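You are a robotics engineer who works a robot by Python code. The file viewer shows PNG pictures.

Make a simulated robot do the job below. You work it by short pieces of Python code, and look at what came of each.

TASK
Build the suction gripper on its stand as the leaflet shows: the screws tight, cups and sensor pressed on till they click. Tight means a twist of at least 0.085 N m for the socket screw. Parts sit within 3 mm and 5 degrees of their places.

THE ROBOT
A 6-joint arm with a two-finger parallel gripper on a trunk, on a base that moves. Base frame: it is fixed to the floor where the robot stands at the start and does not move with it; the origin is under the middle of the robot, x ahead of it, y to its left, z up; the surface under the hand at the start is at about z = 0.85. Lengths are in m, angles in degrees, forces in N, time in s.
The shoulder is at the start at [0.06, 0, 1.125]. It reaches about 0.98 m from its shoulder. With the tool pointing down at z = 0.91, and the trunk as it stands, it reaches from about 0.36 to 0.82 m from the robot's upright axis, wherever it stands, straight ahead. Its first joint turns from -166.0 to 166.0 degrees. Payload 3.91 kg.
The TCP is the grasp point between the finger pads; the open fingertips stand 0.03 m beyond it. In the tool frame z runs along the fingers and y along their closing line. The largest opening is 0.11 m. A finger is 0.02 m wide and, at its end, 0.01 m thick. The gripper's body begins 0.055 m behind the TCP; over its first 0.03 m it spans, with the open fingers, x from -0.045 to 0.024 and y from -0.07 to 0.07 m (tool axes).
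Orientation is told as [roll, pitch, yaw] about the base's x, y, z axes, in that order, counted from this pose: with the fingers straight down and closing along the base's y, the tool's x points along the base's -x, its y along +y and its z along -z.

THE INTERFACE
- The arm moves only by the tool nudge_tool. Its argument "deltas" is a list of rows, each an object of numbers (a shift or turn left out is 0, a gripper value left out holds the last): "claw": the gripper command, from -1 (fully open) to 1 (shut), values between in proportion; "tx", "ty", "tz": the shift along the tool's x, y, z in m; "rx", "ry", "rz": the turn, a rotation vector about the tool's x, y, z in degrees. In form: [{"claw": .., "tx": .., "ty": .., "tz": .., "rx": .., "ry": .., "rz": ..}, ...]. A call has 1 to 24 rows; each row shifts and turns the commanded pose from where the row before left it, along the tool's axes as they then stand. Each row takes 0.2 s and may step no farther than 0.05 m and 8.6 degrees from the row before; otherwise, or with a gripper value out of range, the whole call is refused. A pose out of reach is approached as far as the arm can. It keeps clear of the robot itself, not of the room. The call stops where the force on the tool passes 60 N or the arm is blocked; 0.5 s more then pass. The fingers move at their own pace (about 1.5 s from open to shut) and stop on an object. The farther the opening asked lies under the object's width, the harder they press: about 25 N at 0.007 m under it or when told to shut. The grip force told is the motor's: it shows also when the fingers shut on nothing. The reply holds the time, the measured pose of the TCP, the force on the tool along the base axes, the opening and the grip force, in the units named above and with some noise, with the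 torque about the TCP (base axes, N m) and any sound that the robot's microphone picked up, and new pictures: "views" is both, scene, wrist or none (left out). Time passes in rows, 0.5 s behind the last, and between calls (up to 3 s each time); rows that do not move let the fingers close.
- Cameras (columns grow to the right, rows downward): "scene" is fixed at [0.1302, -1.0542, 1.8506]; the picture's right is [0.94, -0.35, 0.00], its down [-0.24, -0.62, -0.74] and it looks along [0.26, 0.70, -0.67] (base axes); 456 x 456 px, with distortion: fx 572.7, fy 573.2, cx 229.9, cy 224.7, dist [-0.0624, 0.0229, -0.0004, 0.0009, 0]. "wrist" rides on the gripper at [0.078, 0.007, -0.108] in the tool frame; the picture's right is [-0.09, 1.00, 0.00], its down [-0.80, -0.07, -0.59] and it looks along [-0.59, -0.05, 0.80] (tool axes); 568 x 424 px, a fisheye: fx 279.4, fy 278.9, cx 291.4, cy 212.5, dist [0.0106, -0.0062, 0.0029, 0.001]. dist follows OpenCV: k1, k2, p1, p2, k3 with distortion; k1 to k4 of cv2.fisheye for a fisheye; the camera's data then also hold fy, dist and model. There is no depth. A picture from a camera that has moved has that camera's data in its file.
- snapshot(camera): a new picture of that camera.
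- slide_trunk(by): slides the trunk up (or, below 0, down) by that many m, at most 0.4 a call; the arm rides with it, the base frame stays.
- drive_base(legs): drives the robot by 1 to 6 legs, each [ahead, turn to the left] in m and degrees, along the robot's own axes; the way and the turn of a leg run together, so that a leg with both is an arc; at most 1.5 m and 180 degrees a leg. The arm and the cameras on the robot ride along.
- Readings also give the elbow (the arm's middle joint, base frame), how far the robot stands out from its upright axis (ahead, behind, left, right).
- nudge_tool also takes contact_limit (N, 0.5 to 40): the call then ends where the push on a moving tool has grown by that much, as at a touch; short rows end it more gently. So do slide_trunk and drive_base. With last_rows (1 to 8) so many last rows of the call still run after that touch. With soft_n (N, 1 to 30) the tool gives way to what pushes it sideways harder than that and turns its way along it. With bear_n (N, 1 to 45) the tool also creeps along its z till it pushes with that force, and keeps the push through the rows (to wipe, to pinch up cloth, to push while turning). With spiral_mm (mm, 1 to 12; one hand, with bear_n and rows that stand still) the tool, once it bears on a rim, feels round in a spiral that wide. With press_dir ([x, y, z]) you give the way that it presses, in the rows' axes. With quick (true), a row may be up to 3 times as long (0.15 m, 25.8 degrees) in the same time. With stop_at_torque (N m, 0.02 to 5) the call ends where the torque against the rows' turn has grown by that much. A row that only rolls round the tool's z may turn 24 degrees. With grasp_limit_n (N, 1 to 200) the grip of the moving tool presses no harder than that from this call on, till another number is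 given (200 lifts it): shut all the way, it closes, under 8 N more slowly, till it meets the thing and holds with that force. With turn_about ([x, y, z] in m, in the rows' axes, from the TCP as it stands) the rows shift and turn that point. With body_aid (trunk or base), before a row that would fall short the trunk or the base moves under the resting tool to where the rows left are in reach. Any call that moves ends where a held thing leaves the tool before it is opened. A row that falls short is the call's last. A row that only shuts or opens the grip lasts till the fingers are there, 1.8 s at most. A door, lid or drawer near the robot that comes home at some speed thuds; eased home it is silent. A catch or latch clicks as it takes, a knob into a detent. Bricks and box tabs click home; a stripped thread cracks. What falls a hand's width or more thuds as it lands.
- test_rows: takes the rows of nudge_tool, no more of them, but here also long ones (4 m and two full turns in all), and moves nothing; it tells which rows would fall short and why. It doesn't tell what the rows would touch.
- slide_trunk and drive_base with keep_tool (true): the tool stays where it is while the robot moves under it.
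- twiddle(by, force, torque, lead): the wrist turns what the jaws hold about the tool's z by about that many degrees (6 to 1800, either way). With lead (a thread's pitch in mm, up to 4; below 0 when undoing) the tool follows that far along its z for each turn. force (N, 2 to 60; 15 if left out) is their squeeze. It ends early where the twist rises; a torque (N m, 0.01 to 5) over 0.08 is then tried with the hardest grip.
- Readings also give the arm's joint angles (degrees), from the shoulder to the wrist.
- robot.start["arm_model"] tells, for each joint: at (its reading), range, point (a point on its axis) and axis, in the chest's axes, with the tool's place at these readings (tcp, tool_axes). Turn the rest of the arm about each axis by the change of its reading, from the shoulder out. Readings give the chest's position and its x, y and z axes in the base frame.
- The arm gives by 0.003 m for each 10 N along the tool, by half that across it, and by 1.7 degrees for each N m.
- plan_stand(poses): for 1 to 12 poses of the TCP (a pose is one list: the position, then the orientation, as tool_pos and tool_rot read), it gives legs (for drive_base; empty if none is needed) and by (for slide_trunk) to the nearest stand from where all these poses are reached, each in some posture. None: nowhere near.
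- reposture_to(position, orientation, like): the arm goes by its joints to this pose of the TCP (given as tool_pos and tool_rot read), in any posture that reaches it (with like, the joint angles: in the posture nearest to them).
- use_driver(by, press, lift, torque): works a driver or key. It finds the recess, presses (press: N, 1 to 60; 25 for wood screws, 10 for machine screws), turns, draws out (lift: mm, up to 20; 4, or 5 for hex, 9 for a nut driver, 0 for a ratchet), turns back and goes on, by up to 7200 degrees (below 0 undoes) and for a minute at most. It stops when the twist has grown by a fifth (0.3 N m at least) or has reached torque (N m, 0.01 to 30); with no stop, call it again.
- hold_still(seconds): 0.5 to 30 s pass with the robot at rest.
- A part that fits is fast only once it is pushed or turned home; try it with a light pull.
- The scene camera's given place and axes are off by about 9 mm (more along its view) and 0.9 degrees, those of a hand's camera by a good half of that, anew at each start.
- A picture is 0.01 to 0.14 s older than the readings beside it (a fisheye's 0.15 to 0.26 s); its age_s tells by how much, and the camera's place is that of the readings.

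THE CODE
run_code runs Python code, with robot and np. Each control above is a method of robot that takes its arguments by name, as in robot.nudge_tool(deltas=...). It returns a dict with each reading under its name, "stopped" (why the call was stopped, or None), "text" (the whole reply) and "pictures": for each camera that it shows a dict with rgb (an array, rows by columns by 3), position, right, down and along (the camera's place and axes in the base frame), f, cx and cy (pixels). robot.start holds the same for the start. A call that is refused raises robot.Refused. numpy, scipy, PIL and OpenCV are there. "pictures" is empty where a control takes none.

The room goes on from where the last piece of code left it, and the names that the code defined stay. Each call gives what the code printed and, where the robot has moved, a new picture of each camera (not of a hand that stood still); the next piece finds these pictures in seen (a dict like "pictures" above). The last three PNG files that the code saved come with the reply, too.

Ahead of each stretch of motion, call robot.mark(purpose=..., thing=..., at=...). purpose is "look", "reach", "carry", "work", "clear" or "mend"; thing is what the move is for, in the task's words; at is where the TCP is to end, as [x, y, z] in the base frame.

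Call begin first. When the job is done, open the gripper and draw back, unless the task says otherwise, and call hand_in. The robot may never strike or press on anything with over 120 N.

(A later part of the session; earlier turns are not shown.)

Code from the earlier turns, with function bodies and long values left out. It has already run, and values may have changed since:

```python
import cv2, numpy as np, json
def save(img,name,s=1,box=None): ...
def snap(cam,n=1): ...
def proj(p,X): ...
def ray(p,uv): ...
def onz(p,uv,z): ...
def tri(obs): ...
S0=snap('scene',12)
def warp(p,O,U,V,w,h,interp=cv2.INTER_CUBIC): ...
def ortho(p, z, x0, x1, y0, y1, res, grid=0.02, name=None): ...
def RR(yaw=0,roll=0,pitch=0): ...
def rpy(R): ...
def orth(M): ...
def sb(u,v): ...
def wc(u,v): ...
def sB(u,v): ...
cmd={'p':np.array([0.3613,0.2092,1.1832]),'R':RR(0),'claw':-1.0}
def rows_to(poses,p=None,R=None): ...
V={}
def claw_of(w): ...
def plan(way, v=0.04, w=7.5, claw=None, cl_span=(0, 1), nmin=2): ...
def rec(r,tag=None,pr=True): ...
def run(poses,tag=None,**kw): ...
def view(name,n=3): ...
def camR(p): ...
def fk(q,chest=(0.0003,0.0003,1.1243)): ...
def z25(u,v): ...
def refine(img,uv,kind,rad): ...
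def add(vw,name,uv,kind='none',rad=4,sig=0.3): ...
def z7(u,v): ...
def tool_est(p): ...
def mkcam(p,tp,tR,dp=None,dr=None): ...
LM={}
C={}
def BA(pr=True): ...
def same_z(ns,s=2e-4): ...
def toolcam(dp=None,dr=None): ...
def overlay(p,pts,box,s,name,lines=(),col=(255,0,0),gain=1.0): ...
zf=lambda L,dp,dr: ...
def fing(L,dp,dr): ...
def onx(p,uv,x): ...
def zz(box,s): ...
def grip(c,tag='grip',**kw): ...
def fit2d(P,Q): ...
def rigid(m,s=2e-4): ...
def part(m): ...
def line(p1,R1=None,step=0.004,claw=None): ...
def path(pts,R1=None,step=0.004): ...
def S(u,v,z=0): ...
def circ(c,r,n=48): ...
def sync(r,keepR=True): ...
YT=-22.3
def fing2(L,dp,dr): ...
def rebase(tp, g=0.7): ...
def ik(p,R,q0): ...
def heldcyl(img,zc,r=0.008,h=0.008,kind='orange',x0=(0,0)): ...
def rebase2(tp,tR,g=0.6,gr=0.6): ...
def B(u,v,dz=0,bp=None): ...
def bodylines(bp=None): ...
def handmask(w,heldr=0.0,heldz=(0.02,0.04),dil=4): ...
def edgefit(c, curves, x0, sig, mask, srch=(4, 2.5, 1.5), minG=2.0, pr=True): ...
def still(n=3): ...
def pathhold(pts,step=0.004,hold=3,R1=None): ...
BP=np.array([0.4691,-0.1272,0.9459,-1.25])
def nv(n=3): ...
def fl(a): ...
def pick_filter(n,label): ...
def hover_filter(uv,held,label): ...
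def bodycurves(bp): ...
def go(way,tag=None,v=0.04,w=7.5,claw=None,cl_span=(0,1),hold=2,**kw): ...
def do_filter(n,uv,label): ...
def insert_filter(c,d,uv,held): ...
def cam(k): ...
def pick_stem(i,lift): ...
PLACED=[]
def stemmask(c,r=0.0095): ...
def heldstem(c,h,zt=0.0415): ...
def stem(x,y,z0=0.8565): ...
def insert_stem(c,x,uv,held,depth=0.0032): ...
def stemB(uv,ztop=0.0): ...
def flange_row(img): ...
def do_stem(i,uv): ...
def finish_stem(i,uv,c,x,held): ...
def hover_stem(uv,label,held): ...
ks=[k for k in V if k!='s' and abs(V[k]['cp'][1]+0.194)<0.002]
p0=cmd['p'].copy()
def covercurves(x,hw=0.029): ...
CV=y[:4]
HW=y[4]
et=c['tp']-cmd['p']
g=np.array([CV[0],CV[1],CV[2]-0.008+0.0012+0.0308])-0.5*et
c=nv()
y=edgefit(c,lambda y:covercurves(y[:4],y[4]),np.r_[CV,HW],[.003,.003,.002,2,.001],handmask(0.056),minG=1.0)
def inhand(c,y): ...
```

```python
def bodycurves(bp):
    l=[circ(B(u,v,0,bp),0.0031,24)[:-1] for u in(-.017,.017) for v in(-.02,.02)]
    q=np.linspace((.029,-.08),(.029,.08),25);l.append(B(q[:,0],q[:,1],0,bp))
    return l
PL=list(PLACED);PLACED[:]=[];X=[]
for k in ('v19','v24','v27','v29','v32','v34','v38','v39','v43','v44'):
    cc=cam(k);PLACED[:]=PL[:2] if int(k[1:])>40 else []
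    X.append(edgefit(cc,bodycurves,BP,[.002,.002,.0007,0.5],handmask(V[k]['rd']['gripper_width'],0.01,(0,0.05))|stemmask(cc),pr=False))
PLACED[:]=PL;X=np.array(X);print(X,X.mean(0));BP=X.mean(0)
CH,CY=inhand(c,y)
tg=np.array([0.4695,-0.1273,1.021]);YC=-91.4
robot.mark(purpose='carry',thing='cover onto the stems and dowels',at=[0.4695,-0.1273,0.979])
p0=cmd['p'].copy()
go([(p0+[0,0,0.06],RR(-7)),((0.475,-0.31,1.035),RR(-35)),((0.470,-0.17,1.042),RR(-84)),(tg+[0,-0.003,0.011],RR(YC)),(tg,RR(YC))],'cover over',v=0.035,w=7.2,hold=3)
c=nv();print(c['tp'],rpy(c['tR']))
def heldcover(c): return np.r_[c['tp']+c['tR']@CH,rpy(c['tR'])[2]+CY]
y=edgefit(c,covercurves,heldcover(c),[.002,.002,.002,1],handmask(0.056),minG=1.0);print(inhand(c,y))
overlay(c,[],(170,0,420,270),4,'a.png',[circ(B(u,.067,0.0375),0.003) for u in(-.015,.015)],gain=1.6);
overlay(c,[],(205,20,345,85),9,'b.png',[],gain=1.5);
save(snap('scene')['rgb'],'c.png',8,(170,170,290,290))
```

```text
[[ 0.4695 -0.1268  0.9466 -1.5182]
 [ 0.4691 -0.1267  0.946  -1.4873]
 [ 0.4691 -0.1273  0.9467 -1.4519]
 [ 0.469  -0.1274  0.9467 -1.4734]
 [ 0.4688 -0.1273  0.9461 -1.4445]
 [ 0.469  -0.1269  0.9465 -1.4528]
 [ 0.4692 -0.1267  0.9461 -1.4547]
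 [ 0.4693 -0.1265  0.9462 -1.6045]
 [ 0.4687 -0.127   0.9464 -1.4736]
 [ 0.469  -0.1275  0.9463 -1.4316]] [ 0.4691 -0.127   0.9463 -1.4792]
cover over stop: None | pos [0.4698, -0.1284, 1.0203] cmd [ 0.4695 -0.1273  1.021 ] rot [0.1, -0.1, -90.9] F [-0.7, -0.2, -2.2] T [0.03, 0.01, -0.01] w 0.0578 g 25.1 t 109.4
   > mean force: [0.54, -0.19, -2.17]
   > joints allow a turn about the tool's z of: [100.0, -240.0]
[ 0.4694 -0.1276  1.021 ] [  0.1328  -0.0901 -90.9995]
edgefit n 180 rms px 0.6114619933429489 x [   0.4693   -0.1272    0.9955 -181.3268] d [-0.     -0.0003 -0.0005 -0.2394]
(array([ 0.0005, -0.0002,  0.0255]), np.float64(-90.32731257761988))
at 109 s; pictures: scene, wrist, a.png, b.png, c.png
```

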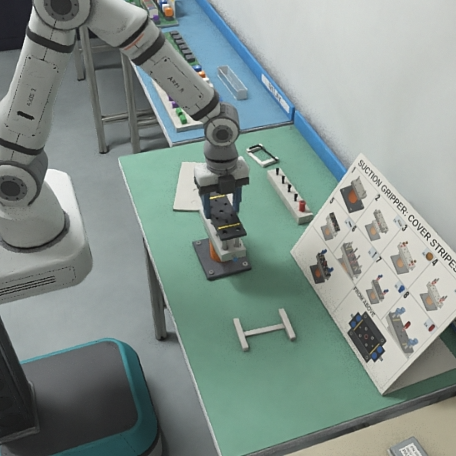

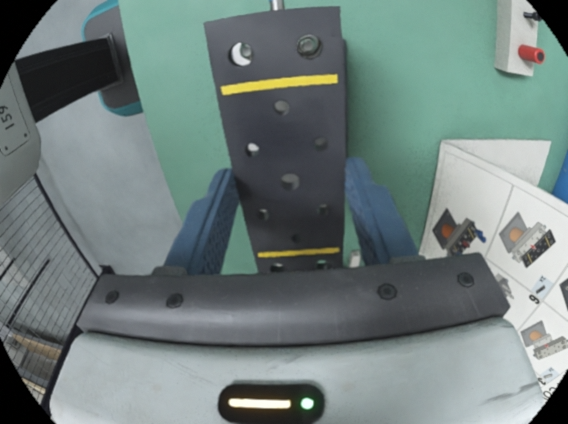

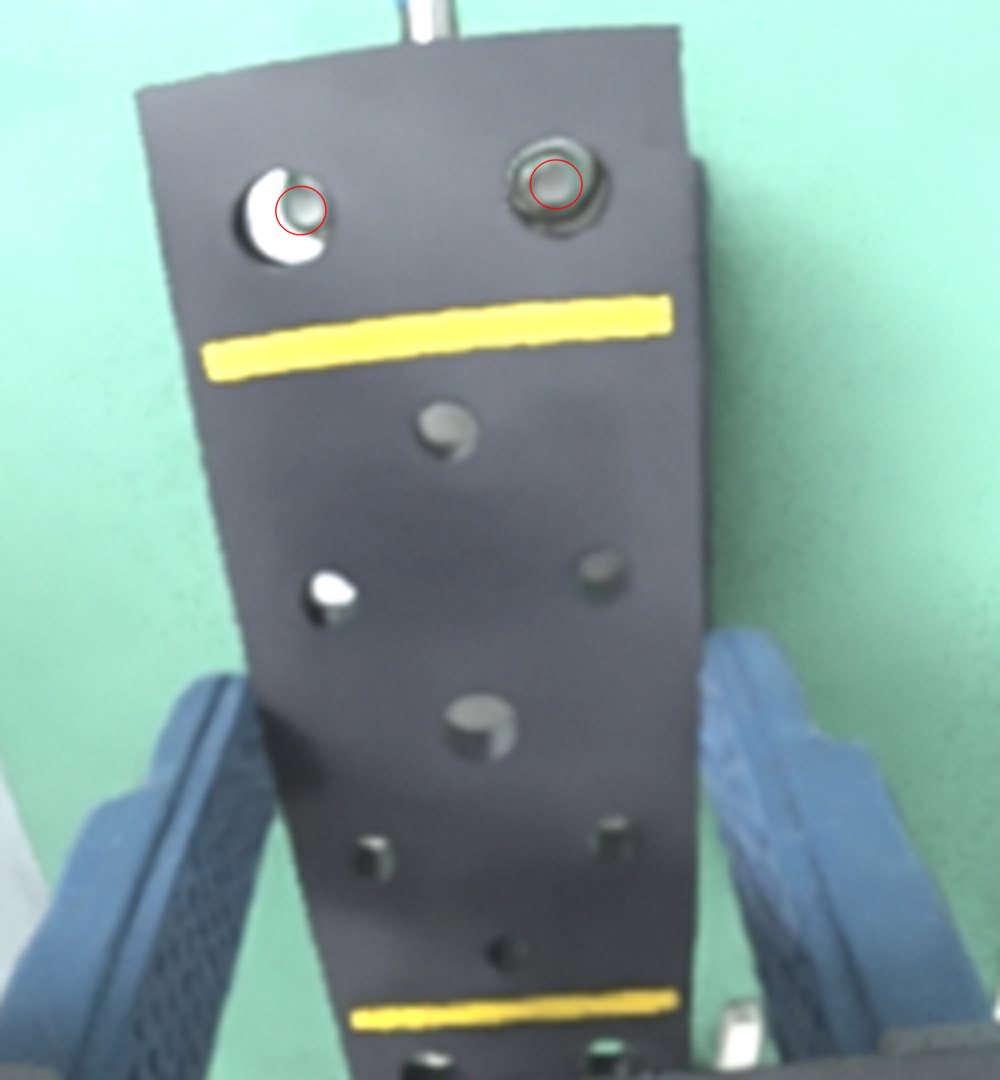

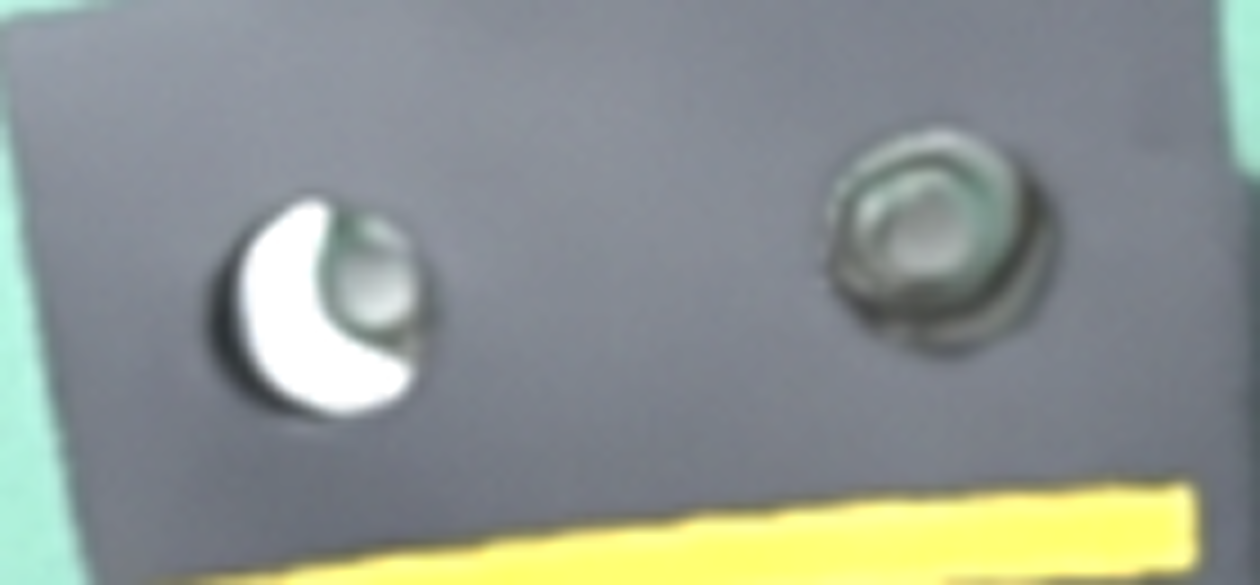

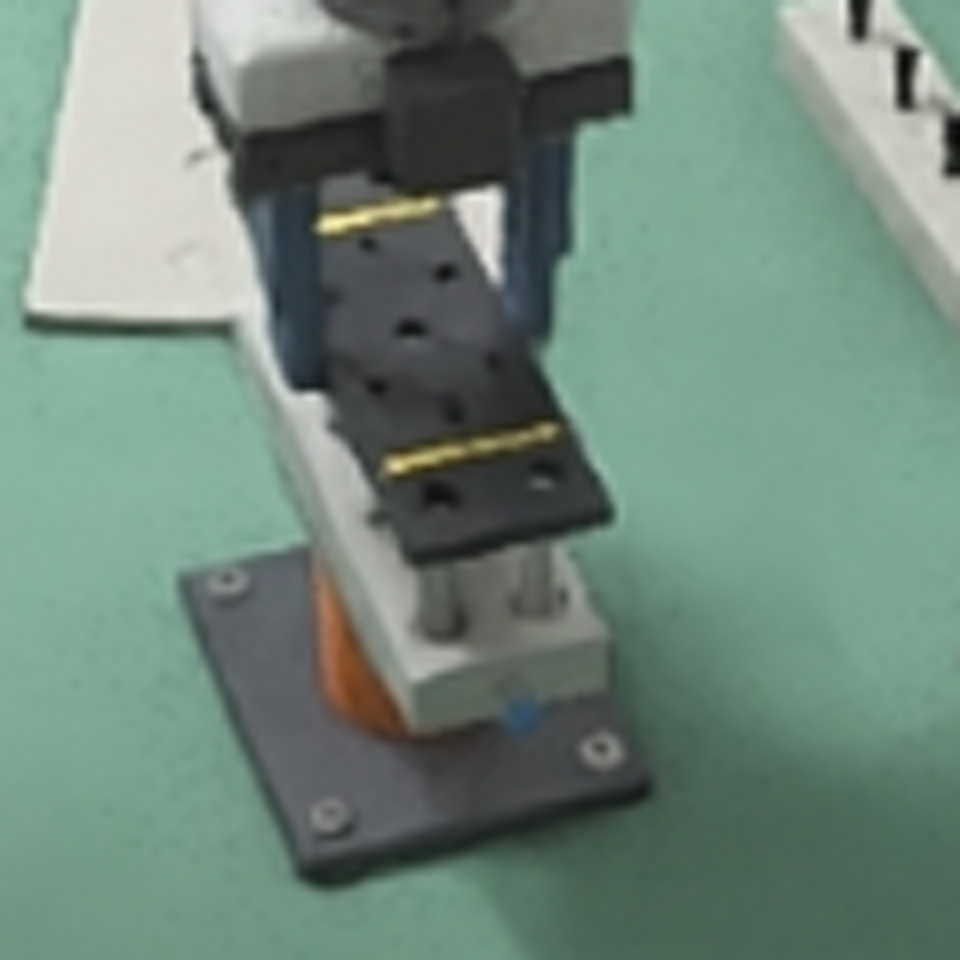

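```python
zb=zz((205,20),9)
tips=[onz(c,zb(378,290),0.9838),onz(c,zb(928,232),0.9838)]
holes=[B(u,-.067,0,y) for u in(.015,-.015)]
print(tips,holes,[t-h for t,h in zip(tips,holes)],[B(u,.067) for u in(-.015,.015)])
dxy=np.mean([t-h for t,h in zip(tips,holes)],0)[:2];print(dxy, BP[:2]-y[:2], BP[3]-(y[3]+180))
```

```text
[array([ 0.4567, -0.0596,  0.9838]), array([ 0.4854, -0.0603,  0.9838])] [array([ 0.4558, -0.0598,  0.9955]), array([ 0.4858, -0.0605,  0.9955])] [array([ 0.0009,  0.0002, -0.0117]), array([-0.0004,  0.0003, -0.0117])] [array([ 0.4558, -0.0596,  0.9463]), array([ 0.4858, -0.0604,  0.9463])]
[0.0002 0.0002] [-0.0002  0.0001] -0.1524754021336301
at 109 s; pictures: none, as the robot has not moved
```

```python
p0=cmd['p'].copy();tgt=np.array([p0[0],p0[1]+0.0001,0.976])
r=run(path([tgt],None,0.0028),'cover down',contact_limit=4)
if r['stopped']: cmd['p']=np.array([tgt[0],tgt[1],sync(r)[2]]);cmd['R']=RR(YC)
c=nv();print(c['tp'],rpy(c['tR']))
y=edgefit(c,covercurves,heldcover(c),[.002,.002,.002,1],handmask(0.056),minG=1.0);print(inhand(c,y))
overlay(c,[],(170,0,420,270),4,'a.png',[],gain=1.6);
save(snap('scene')['rgb'],'c.png',8,(170,170,290,290))
```

```text
cover down stop: stopped in row 16: the force on the tool changed by as much as was asked; the commanded pose now lies on the row's line, as far along as the tool got | pos [0.4685, -0.1292, 0.9837] cmd [ 0.4695 -0.1272  0.976 ] rot [0.0, 0.1, -91.1] F [0.6, 0.8, -2.2] T [0.02, 0.02, -0.01] w 0.0578 g 25.4 t 113.2
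   > joints allow a turn about the tool's z of: [100.0, -240.0]
   > stopped in row 16: the force on the tool changed by as much as was asked; the commanded pose now lies on the row's line, as far along as the tool got
[ 0.4692 -0.1281  0.9842] [ -0.0232   0.1164 -91.0676]
edgefit n 192 rms px 0.6582764756940944 x [   0.469    -0.1275    0.9587 -181.3126] d [-0.     -0.0002 -0.0004 -0.157 ]
(array([ 0.0006, -0.0002,  0.0255]), np.float64(-90.2449059896628))
at 113 s; pictures: scene, wrist, a.png, c.png
```

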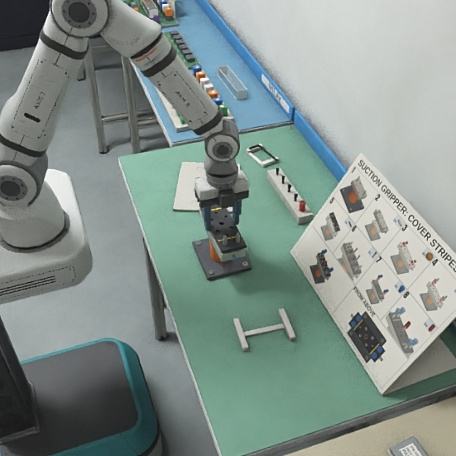

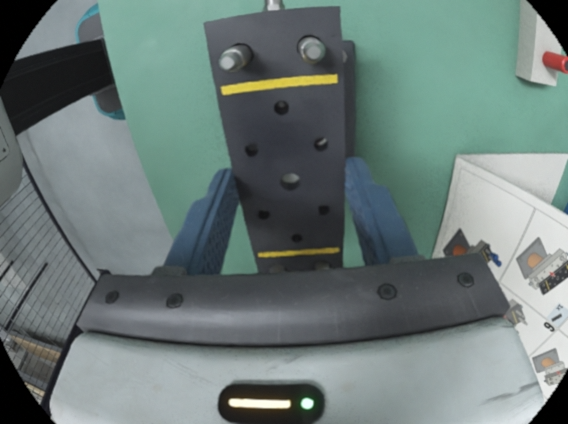

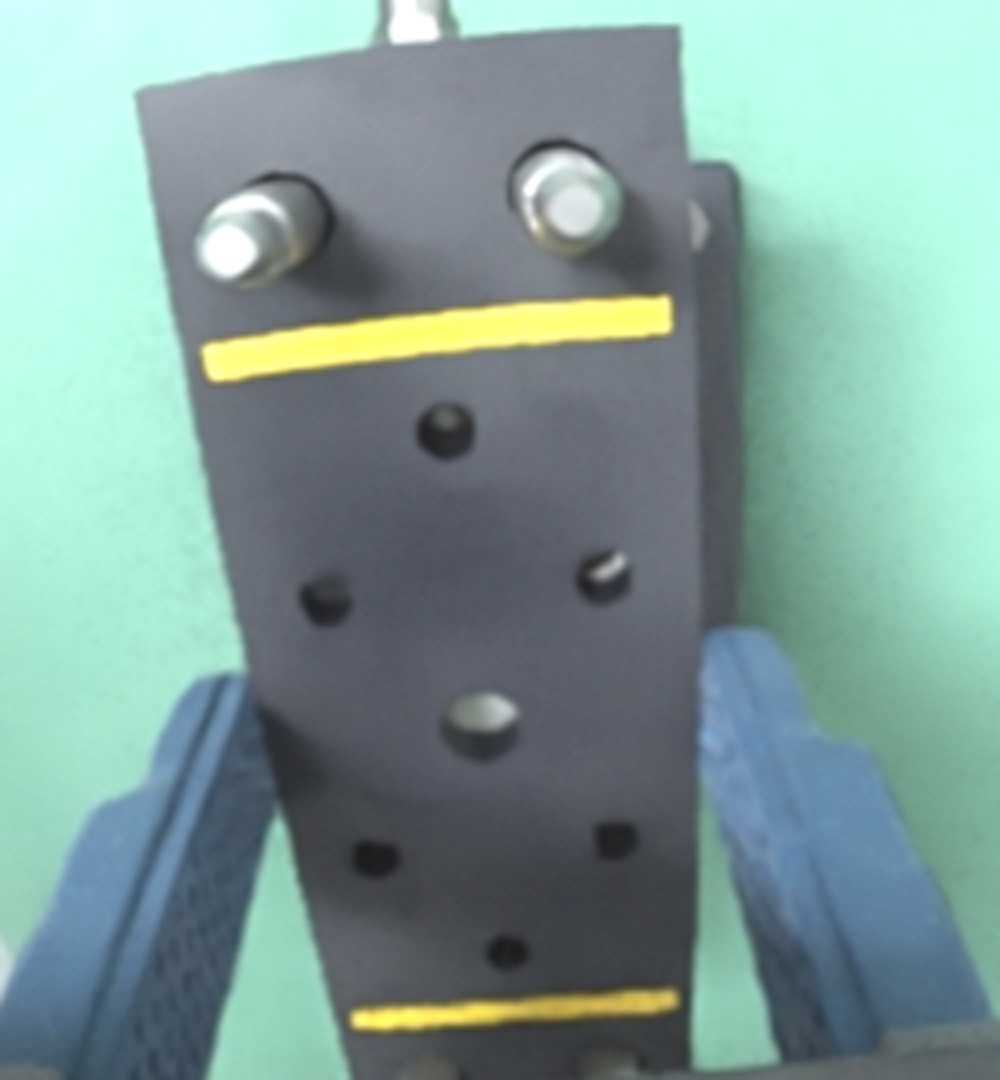

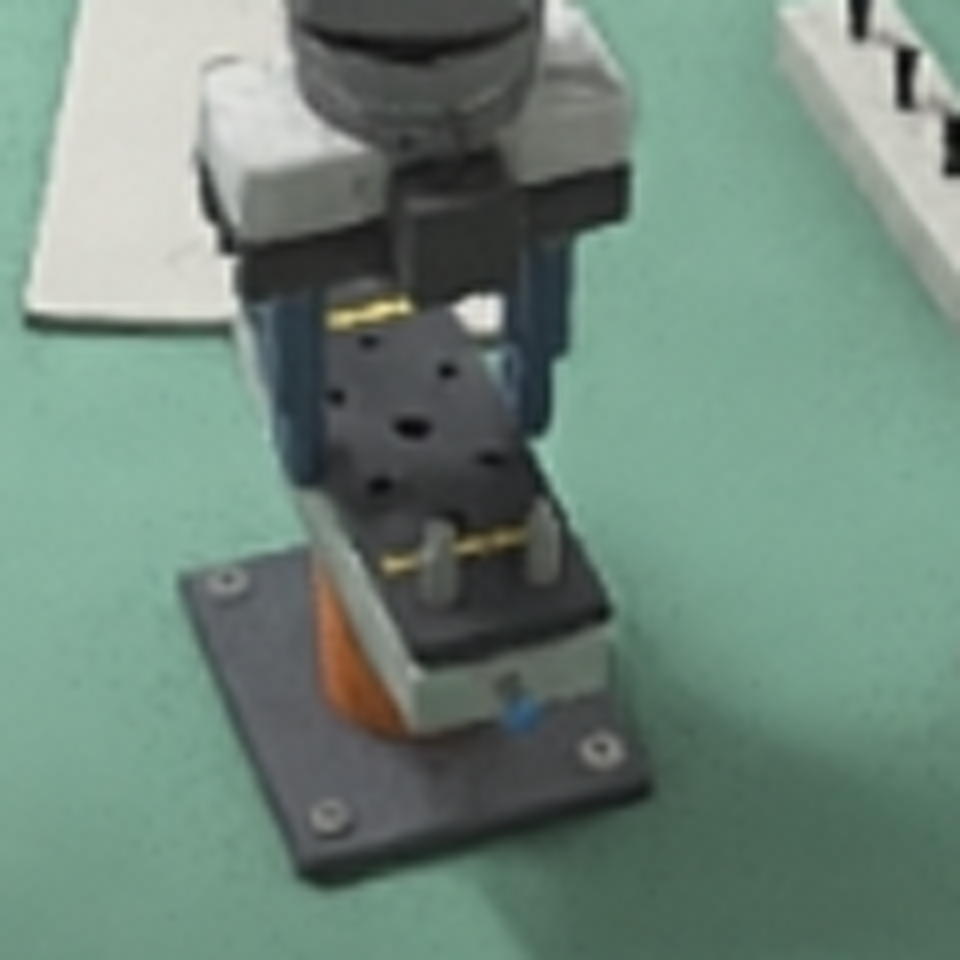

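```python
robot.mark(purpose='work',thing='cover onto the dowels',at=[0.4695,-0.127,0.979])
r=rec(robot.nudge_tool(deltas=[{'tx':0.0006},{'tz':0.0},{'tz':0.0},{'tz':0.0}],bear_n=8,spiral_mm=2) if False else robot.nudge_tool(deltas=[{'tz':0.0}]*4,bear_n=9,spiral_mm=2),'spiral');print(sync(r,False))
c=nv();print(c['tp'],rpy(c['tR']))
y=edgefit(c,covercurves,heldcover(c),[.002,.002,.002,1],handmask(0.056),minG=1.0);print(inhand(c,y))
overlay(c,[],(170,0,420,270),4,'a.png',[],gain=1.6);
save(snap('scene')['rgb'],'c.png',8,(170,170,290,290))
```

```text
spiral stop: stopped in row 4: it sank and bears again, or is held from two sides; the commanded pose is now the measured one | pos [0.4689, -0.1271, 0.979] cmd [ 0.4695 -0.1272  0.9839] rot [0.6, -0.5, -91.1] F [0.1, -3.3, -2.0] T [-0.06, -0.03, -0.03] w 0.0578 g 24.6 t 119.8
   > mean force: [-1.07, 1.03, 5.46]
   > joints allow a turn about the tool's z of: [90.0, -240.0]
   > the tool went since the first touch: [-0.0009, 0.0013, 0.0]
   > stopped in row 4: it sank and bears again, or is held from two sides; the commanded pose is now the measured one
[ 0.4688 -0.1264  0.9795]
[ 0.4685 -0.1264  0.9795] [  0.5673  -0.4896 -91.1259]
edgefit n 194 rms px 0.6764394467317748 x [   0.4685   -0.1261    0.9544 -181.2072] d [ 0.     -0.0003 -0.0001  0.0067]
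(array([ 0.0005, -0.0002,  0.0251]), np.float64(-90.08126072421621))
at 120 s; pictures: scene, wrist, a.png, c.png
```

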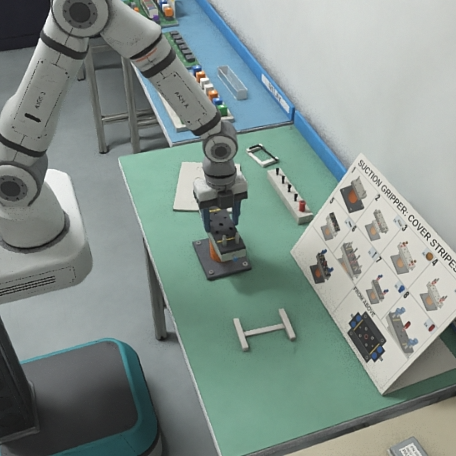

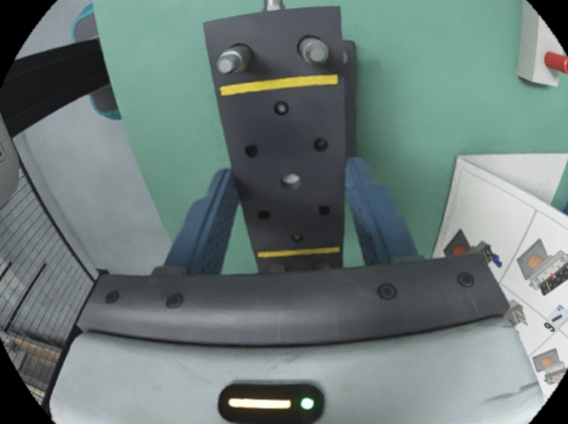

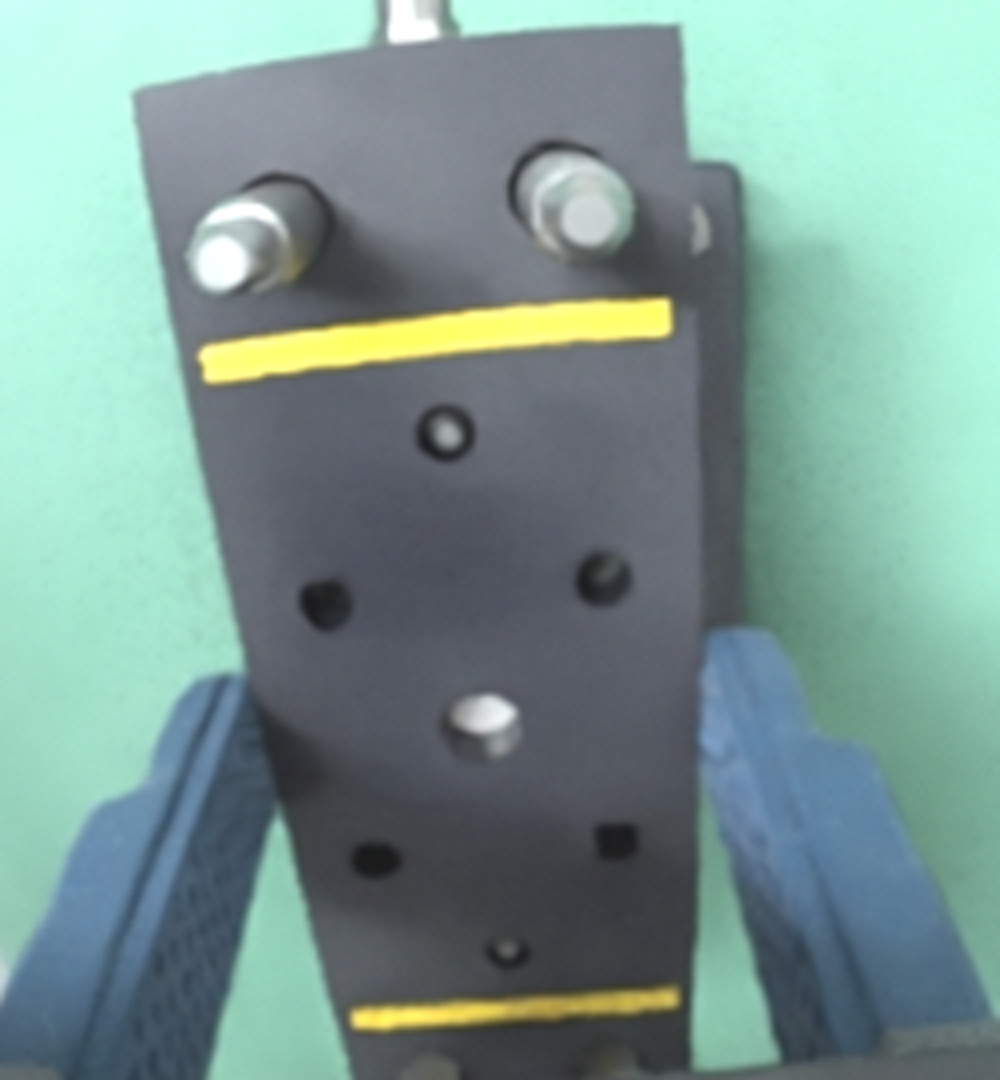

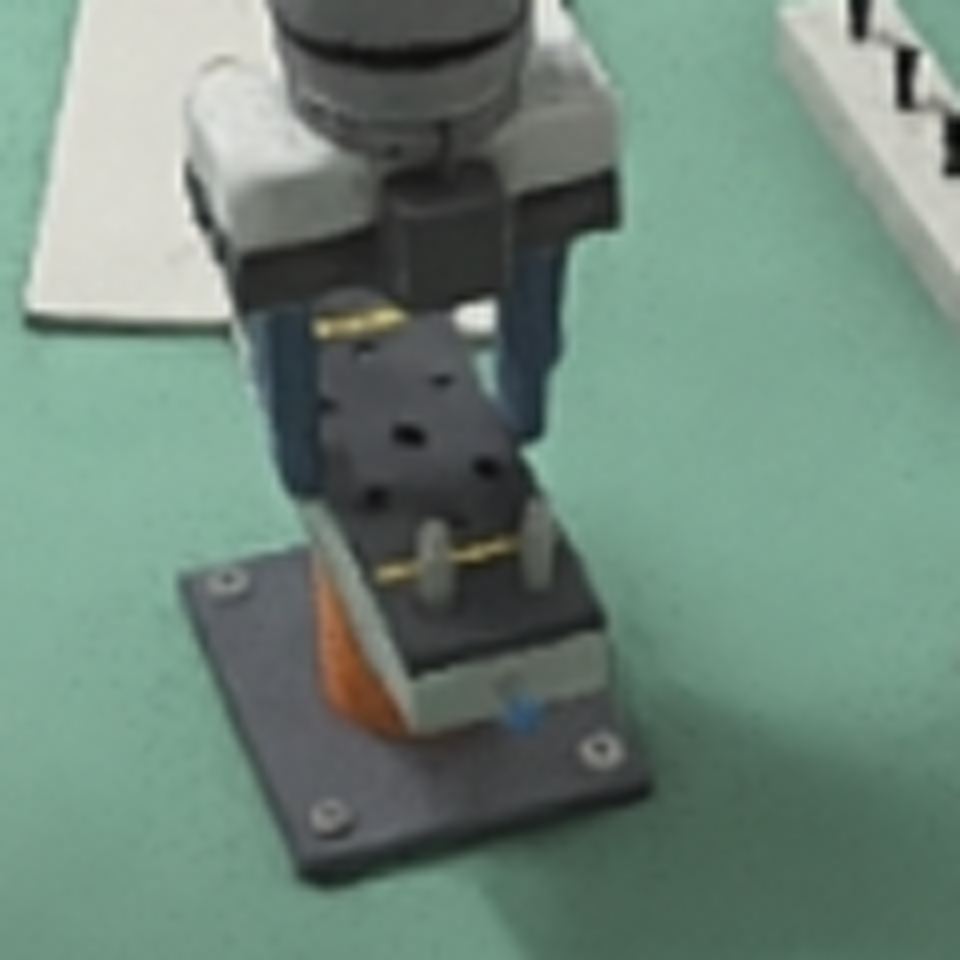

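```python
cmd['p']=np.array([0.4686,-0.1264,0.9795]);cmd['R']=RR(-91.12,0.57,-0.49)
r=run(pathhold([cmd['p']+[0.0007,-0.0006,0.0002]],0.0005,2,RR(-91.35)),'level')
c=nv();print(c['tp'],rpy(c['tR']))
overlay(c,[],(235,90,345,255),6,'a.png',[],gain=1.7);
robot.mark(purpose='clear',thing='cover on the body',at=[0.469,-0.127,1.03])
grip(claw_of(0.072),'open')
c=nv();print(c['tp'],rpy(c['tR']))
y=edgefit(c,lambda x:covercurves(x,0),[0.469,-0.127,0.9544,-1.4],[.002,.002,.001,1],handmask(0.072)|stemmask(c),minG=1.0)
overlay(c,[],(170,0,420,270),4,'b.png',covercurves(y)+[circ(B(0,v,0.0045),0.0025) for v in(-.04,.04)],gain=1.6);
```

```text
level stop: None | pos [0.4694, -0.1274, 0.9793] cmd [ 0.4693 -0.127   0.9797] rot [0.0, -0.1, -91.1] F [-1.1, 0.0, 0.4] T [-0.14, -0.05, -0.03] w 0.0578 g 25.0 t 120.6
   > mean force: [-0.04, -0.06, -0.22]
   > joints allow a turn about the tool's z of: [100.0, -240.0]
[ 0.4691 -0.1268  0.9804] [ -0.0419  -0.2041 -91.0894]
open stop: None | pos [0.4694, -0.1276, 0.9792] cmd [ 0.4693 -0.127   0.9797] rot [0.1, 0.3, -91.0] F [0.5, -0.3, 0.3] T [-0.02, 0.0, 0.0] w 0.0727 g 0.1 t 121.2
   > mean force: [-0.01, -0.1, 0.09]
   > joints allow a turn about the tool's z of: [100.0, -240.0]
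[ 0.469  -0.1269  0.9803] [  0.078    0.2791 -91.0667]
edgefit n 115 rms px 0.5987393875297774 x [ 0.4691 -0.1254  0.9557 -1.0042] d [0.0001 0.0016 0.0013 0.3958]
at 121 s; pictures: scene, wrist, a.png, b.png
```

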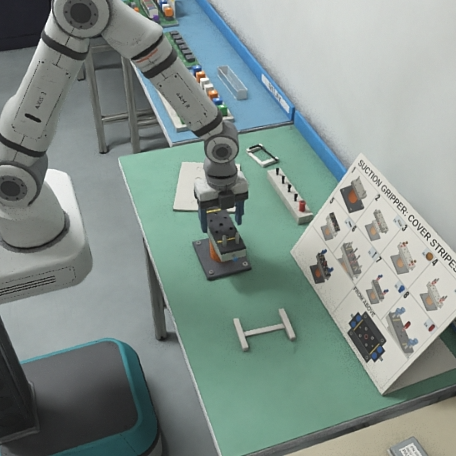

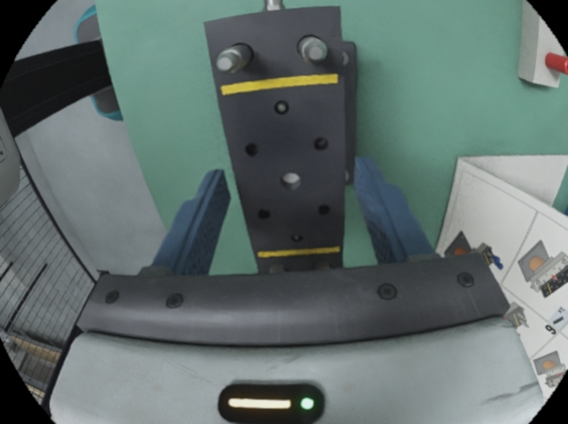

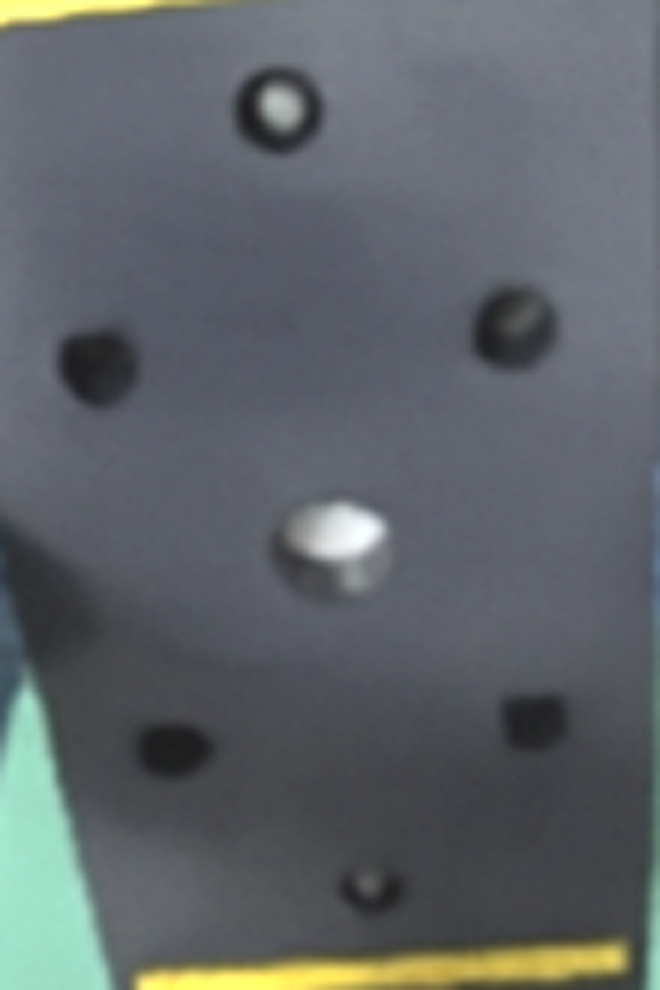

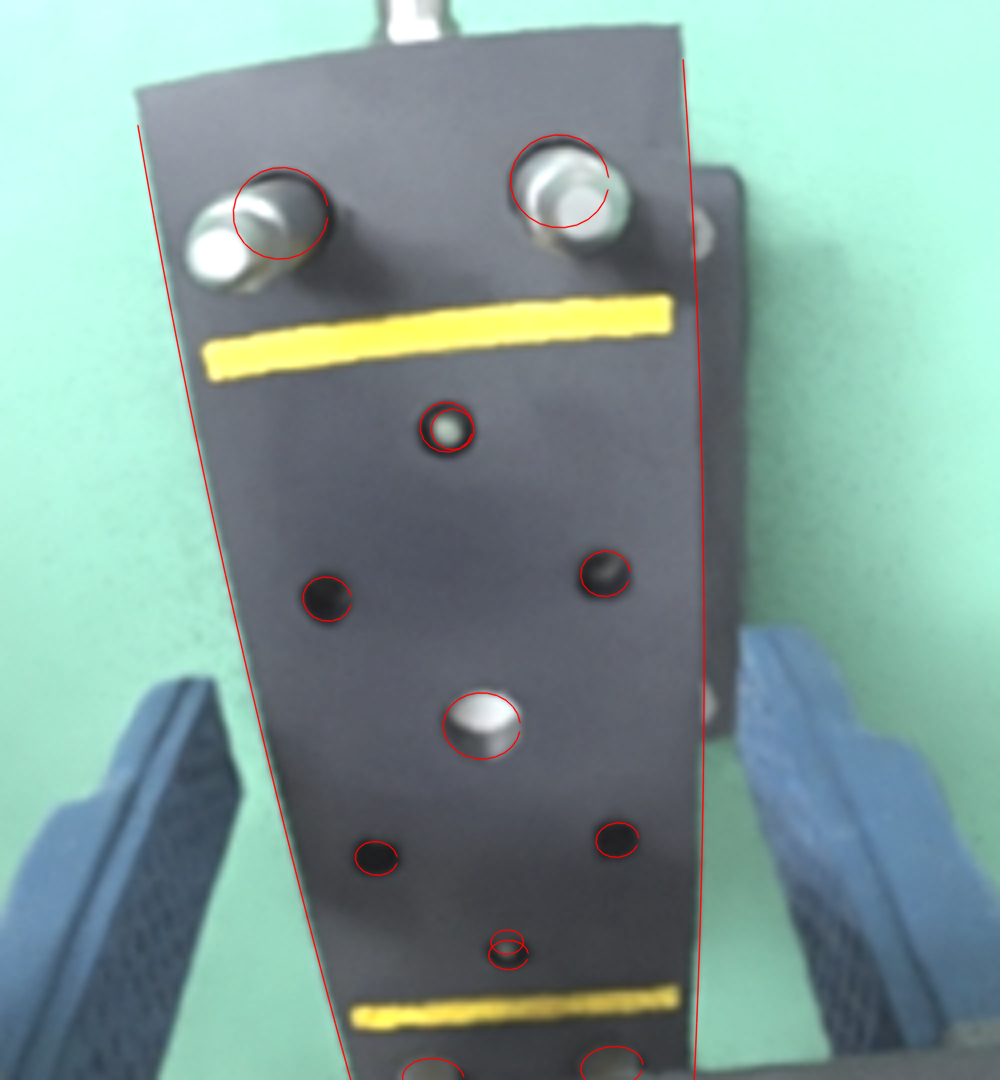

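```python
CP_=np.array([0.4691,-0.1262,0.9548,-1.15])
print([LM[n] for n in('s0','s1','s2','s3','sens')])
def screw(p,zr=0.872):
    return [circ(p,0.00425),circ(p-np.array([0,0,.005]),0.00425),circ((p[0],p[1],zr),0.0025)]
ls=sum([screw(LM[n]) for n in('s0','s1','s2','s3')],[])
overlay(C['v5'],[],(45,70,165,265),6,'a.png',ls,gain=1.5);
overlay(C['v4'],[],(110,55,215,210),7,'b.png',ls,gain=1.5);
ls+=[circ(LM['sens'],0.007),circ((LM['sens'][0],LM['sens'][1],0.872),0.007)]
overlay(cam('v32'),[],(435,165,568,265),9,'c.png',ls,gain=1.3);
```

```text
[array([0.7174, 0.0996, 0.8943]), array([0.7174, 0.0597, 0.8943]), array([0.717 , 0.0196, 0.8942]), array([ 0.7164, -0.021 ,  0.8942]), array([ 0.7161, -0.0612,  0.8998])]
at 121 s; pictures: a.png, b.png, c.png
```

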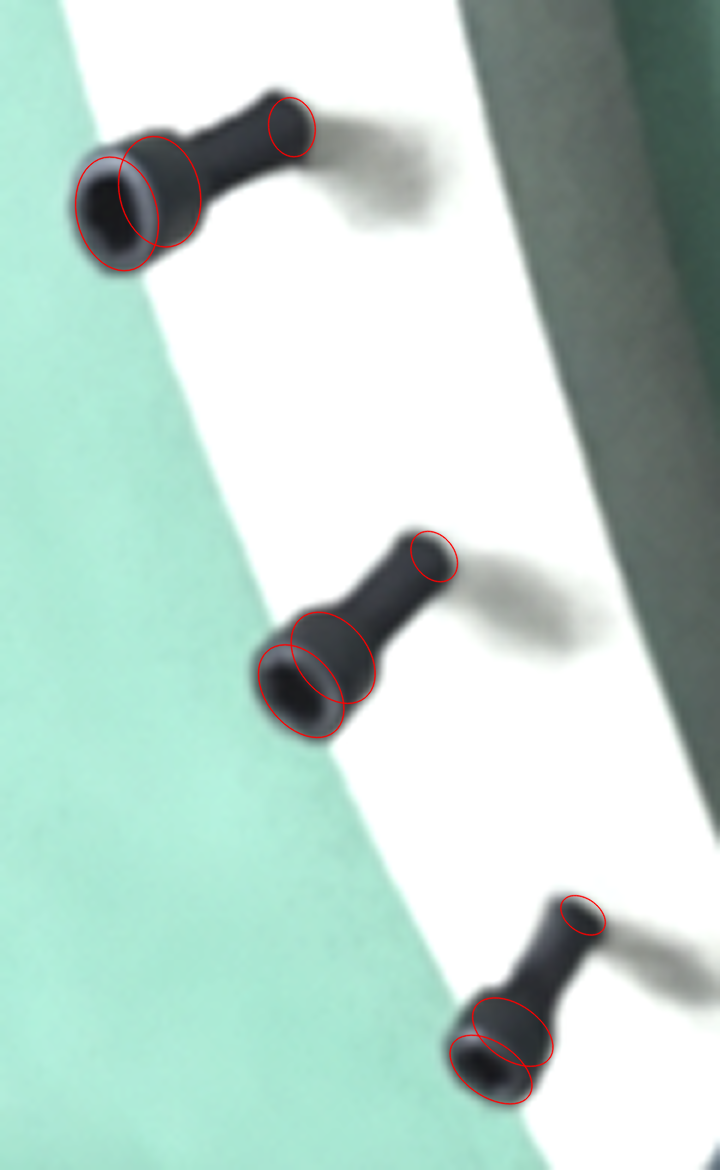

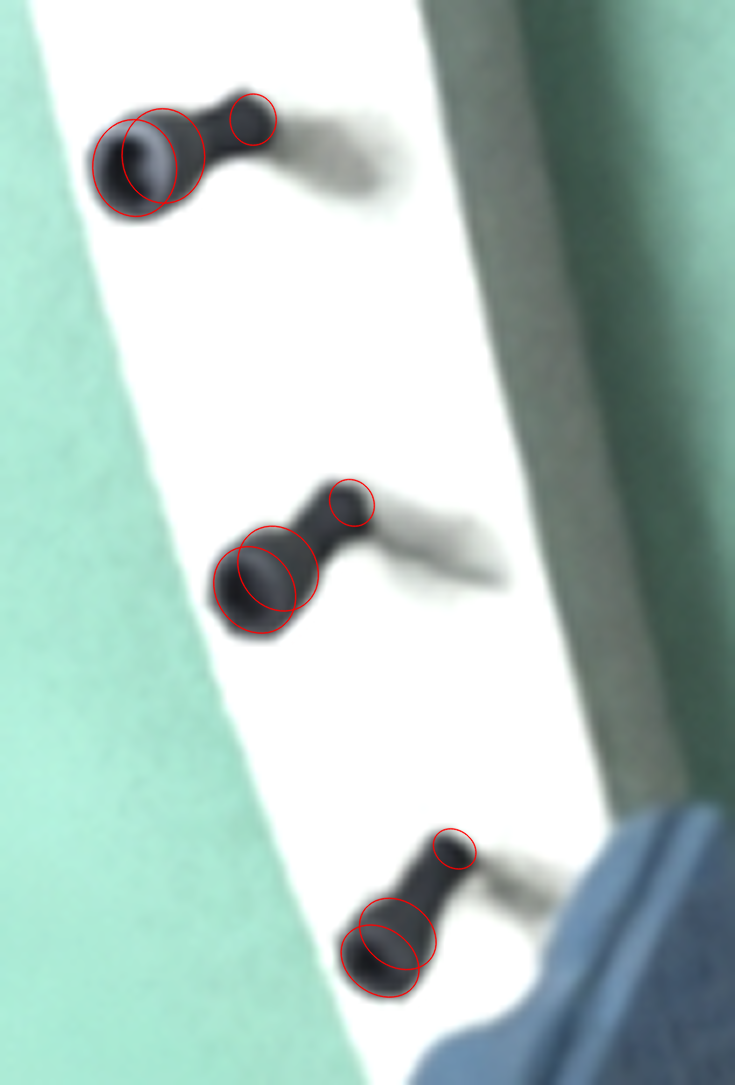

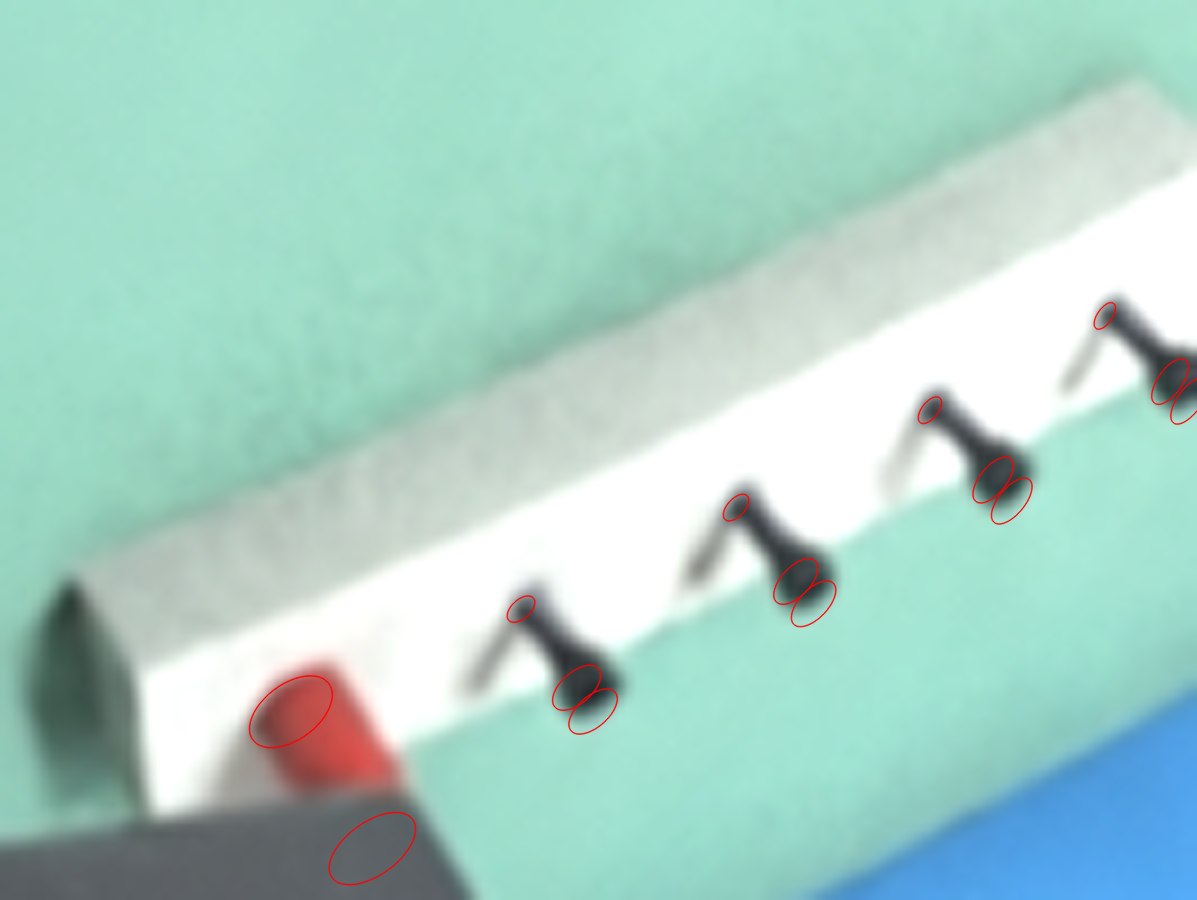

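```python
YS=-45
cmd['R']=RR(-91.2,0.03,0.1)
s=LM['s3'];p0=cmd['p'].copy()
robot.mark(purpose='reach',thing='screw 1 (leaflet step 6)',at=fl([s[0],s[1],0.9205]))
go([(np.array([p0[0],p0[1],1.018]),RR(-91)),((0.60,-0.07,1.015),RR(-65)),((s[0]-0.005,s[1]-0.002,0.965),RR(YS)),((s[0],s[1],0.938),RR(YS))],'screw hover',v=0.036,claw=claw_of(0.02),cl_span=(0.15,1))
c=nv();print(c['tp'],rpy(c['tR']));k1=c['key']
ls=sum([screw(LM[n]) for n in('s0','s1','s2','s3')],[])+[circ(LM['sens'],0.007),circ((LM['sens'][0],LM['sens'][1],0.872),0.007)]
overlay(c,[],(200,40,470,250),5,'a.png',ls,gain=1.3);
```

```text
screw hover stop: None | pos [0.7156, -0.0204, 0.9381] cmd [ 0.7164 -0.021   0.938 ] rot [-0.1, 0.4, -45.0] F [-0.6, 0.0, 0.0] T [-0.02, 0.03, -0.04] w 0.0201 g 0.0 t 124.3
   > mean force: [0.11, -0.35, -0.38]
   > joints allow a turn about the tool's z of: [130.0, -210.0]
[ 0.7159 -0.0206  0.9389] [ -0.1311   0.3405 -45.0054]
at 124 s; pictures: scene, wrist, a.png
```

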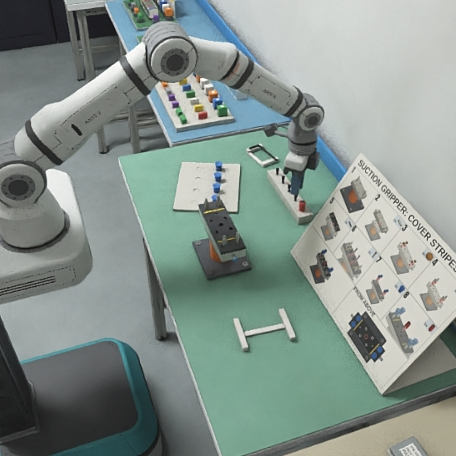

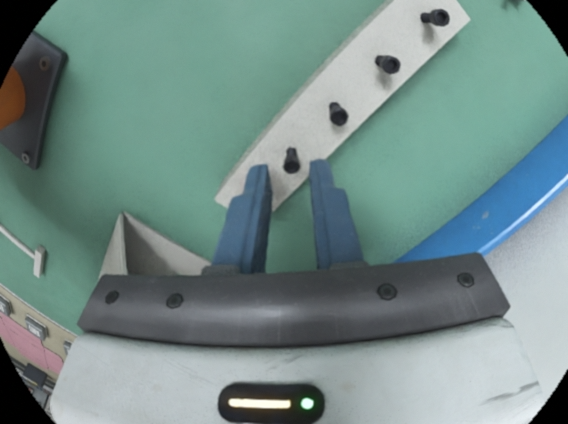

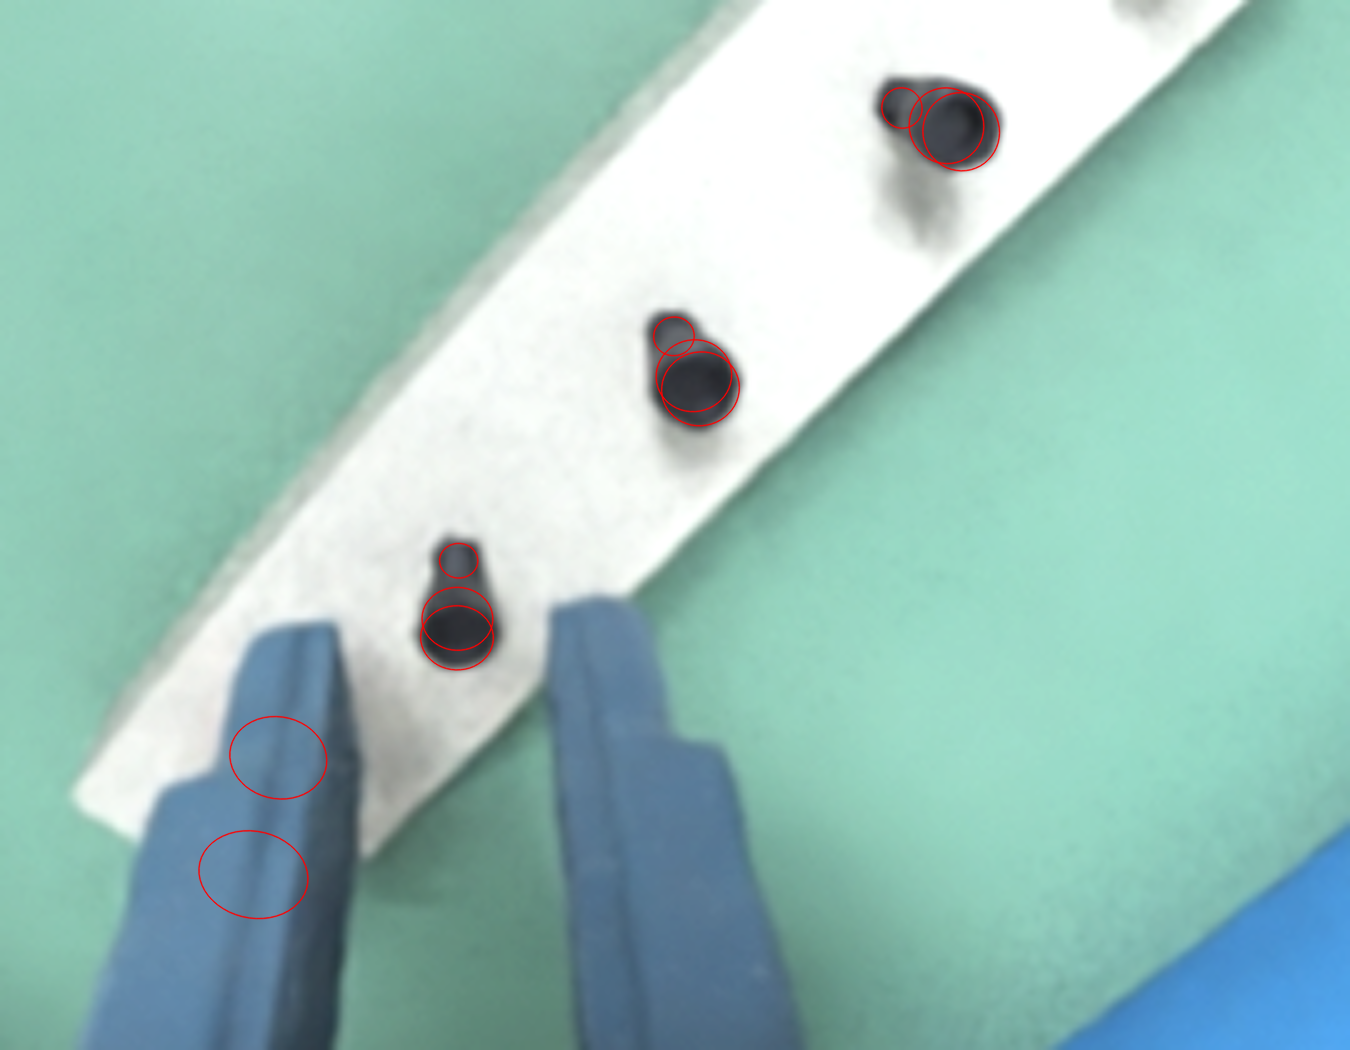

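```python
a=zz((200,40),5);b=zz((45,70),6);b4=zz((110,55),7)
print(tri([(c,a(962,129)),(C['v5'],b(298,693))]),tri([(c,a(699,389)),(C['v5'],b(488,1072))]),onz(c,a(458,635),0.894))
rebase2(c['tp'],c['tR'],0.5,0.9)
SZ=0.8940
g=np.array([0.7163,-0.0207,SZ+0.0266])
go([(g,RR(YS))],'down',v=0.012,hold=1)
c=nv();print(c['tp'],rpy(c['tR']))
overlay(c,[],(240,120,345,215),8,'a.png',screw(np.array([0.7163,-0.0207,SZ])),gain=1.3);
```

```text
(array([0.7173, 0.0598, 0.8945]), [array([-0.1,  0.2]), array([-0.2, -0.2])]) (array([0.7169, 0.0195, 0.8944]), [array([ 0., -0.]), array([0., 0.])]) [ 0.7164 -0.0207  0.894 ]
down stop: None | pos [0.7169, -0.0205, 0.9203] cmd [ 0.7163 -0.0207  0.9206] rot [0.1, -0.2, -45.0] F [-0.6, -0.7, 0.5] T [0.0, 0.02, 0.01] w 0.0201 g 0.1 t 125.1
   > joints allow a turn about the tool's z of: [130.0, -210.0]
[ 0.7165 -0.0199  0.9207] [  0.1289  -0.1544 -44.979 ]
at 125 s; pictures: scene, wrist, a.png
```

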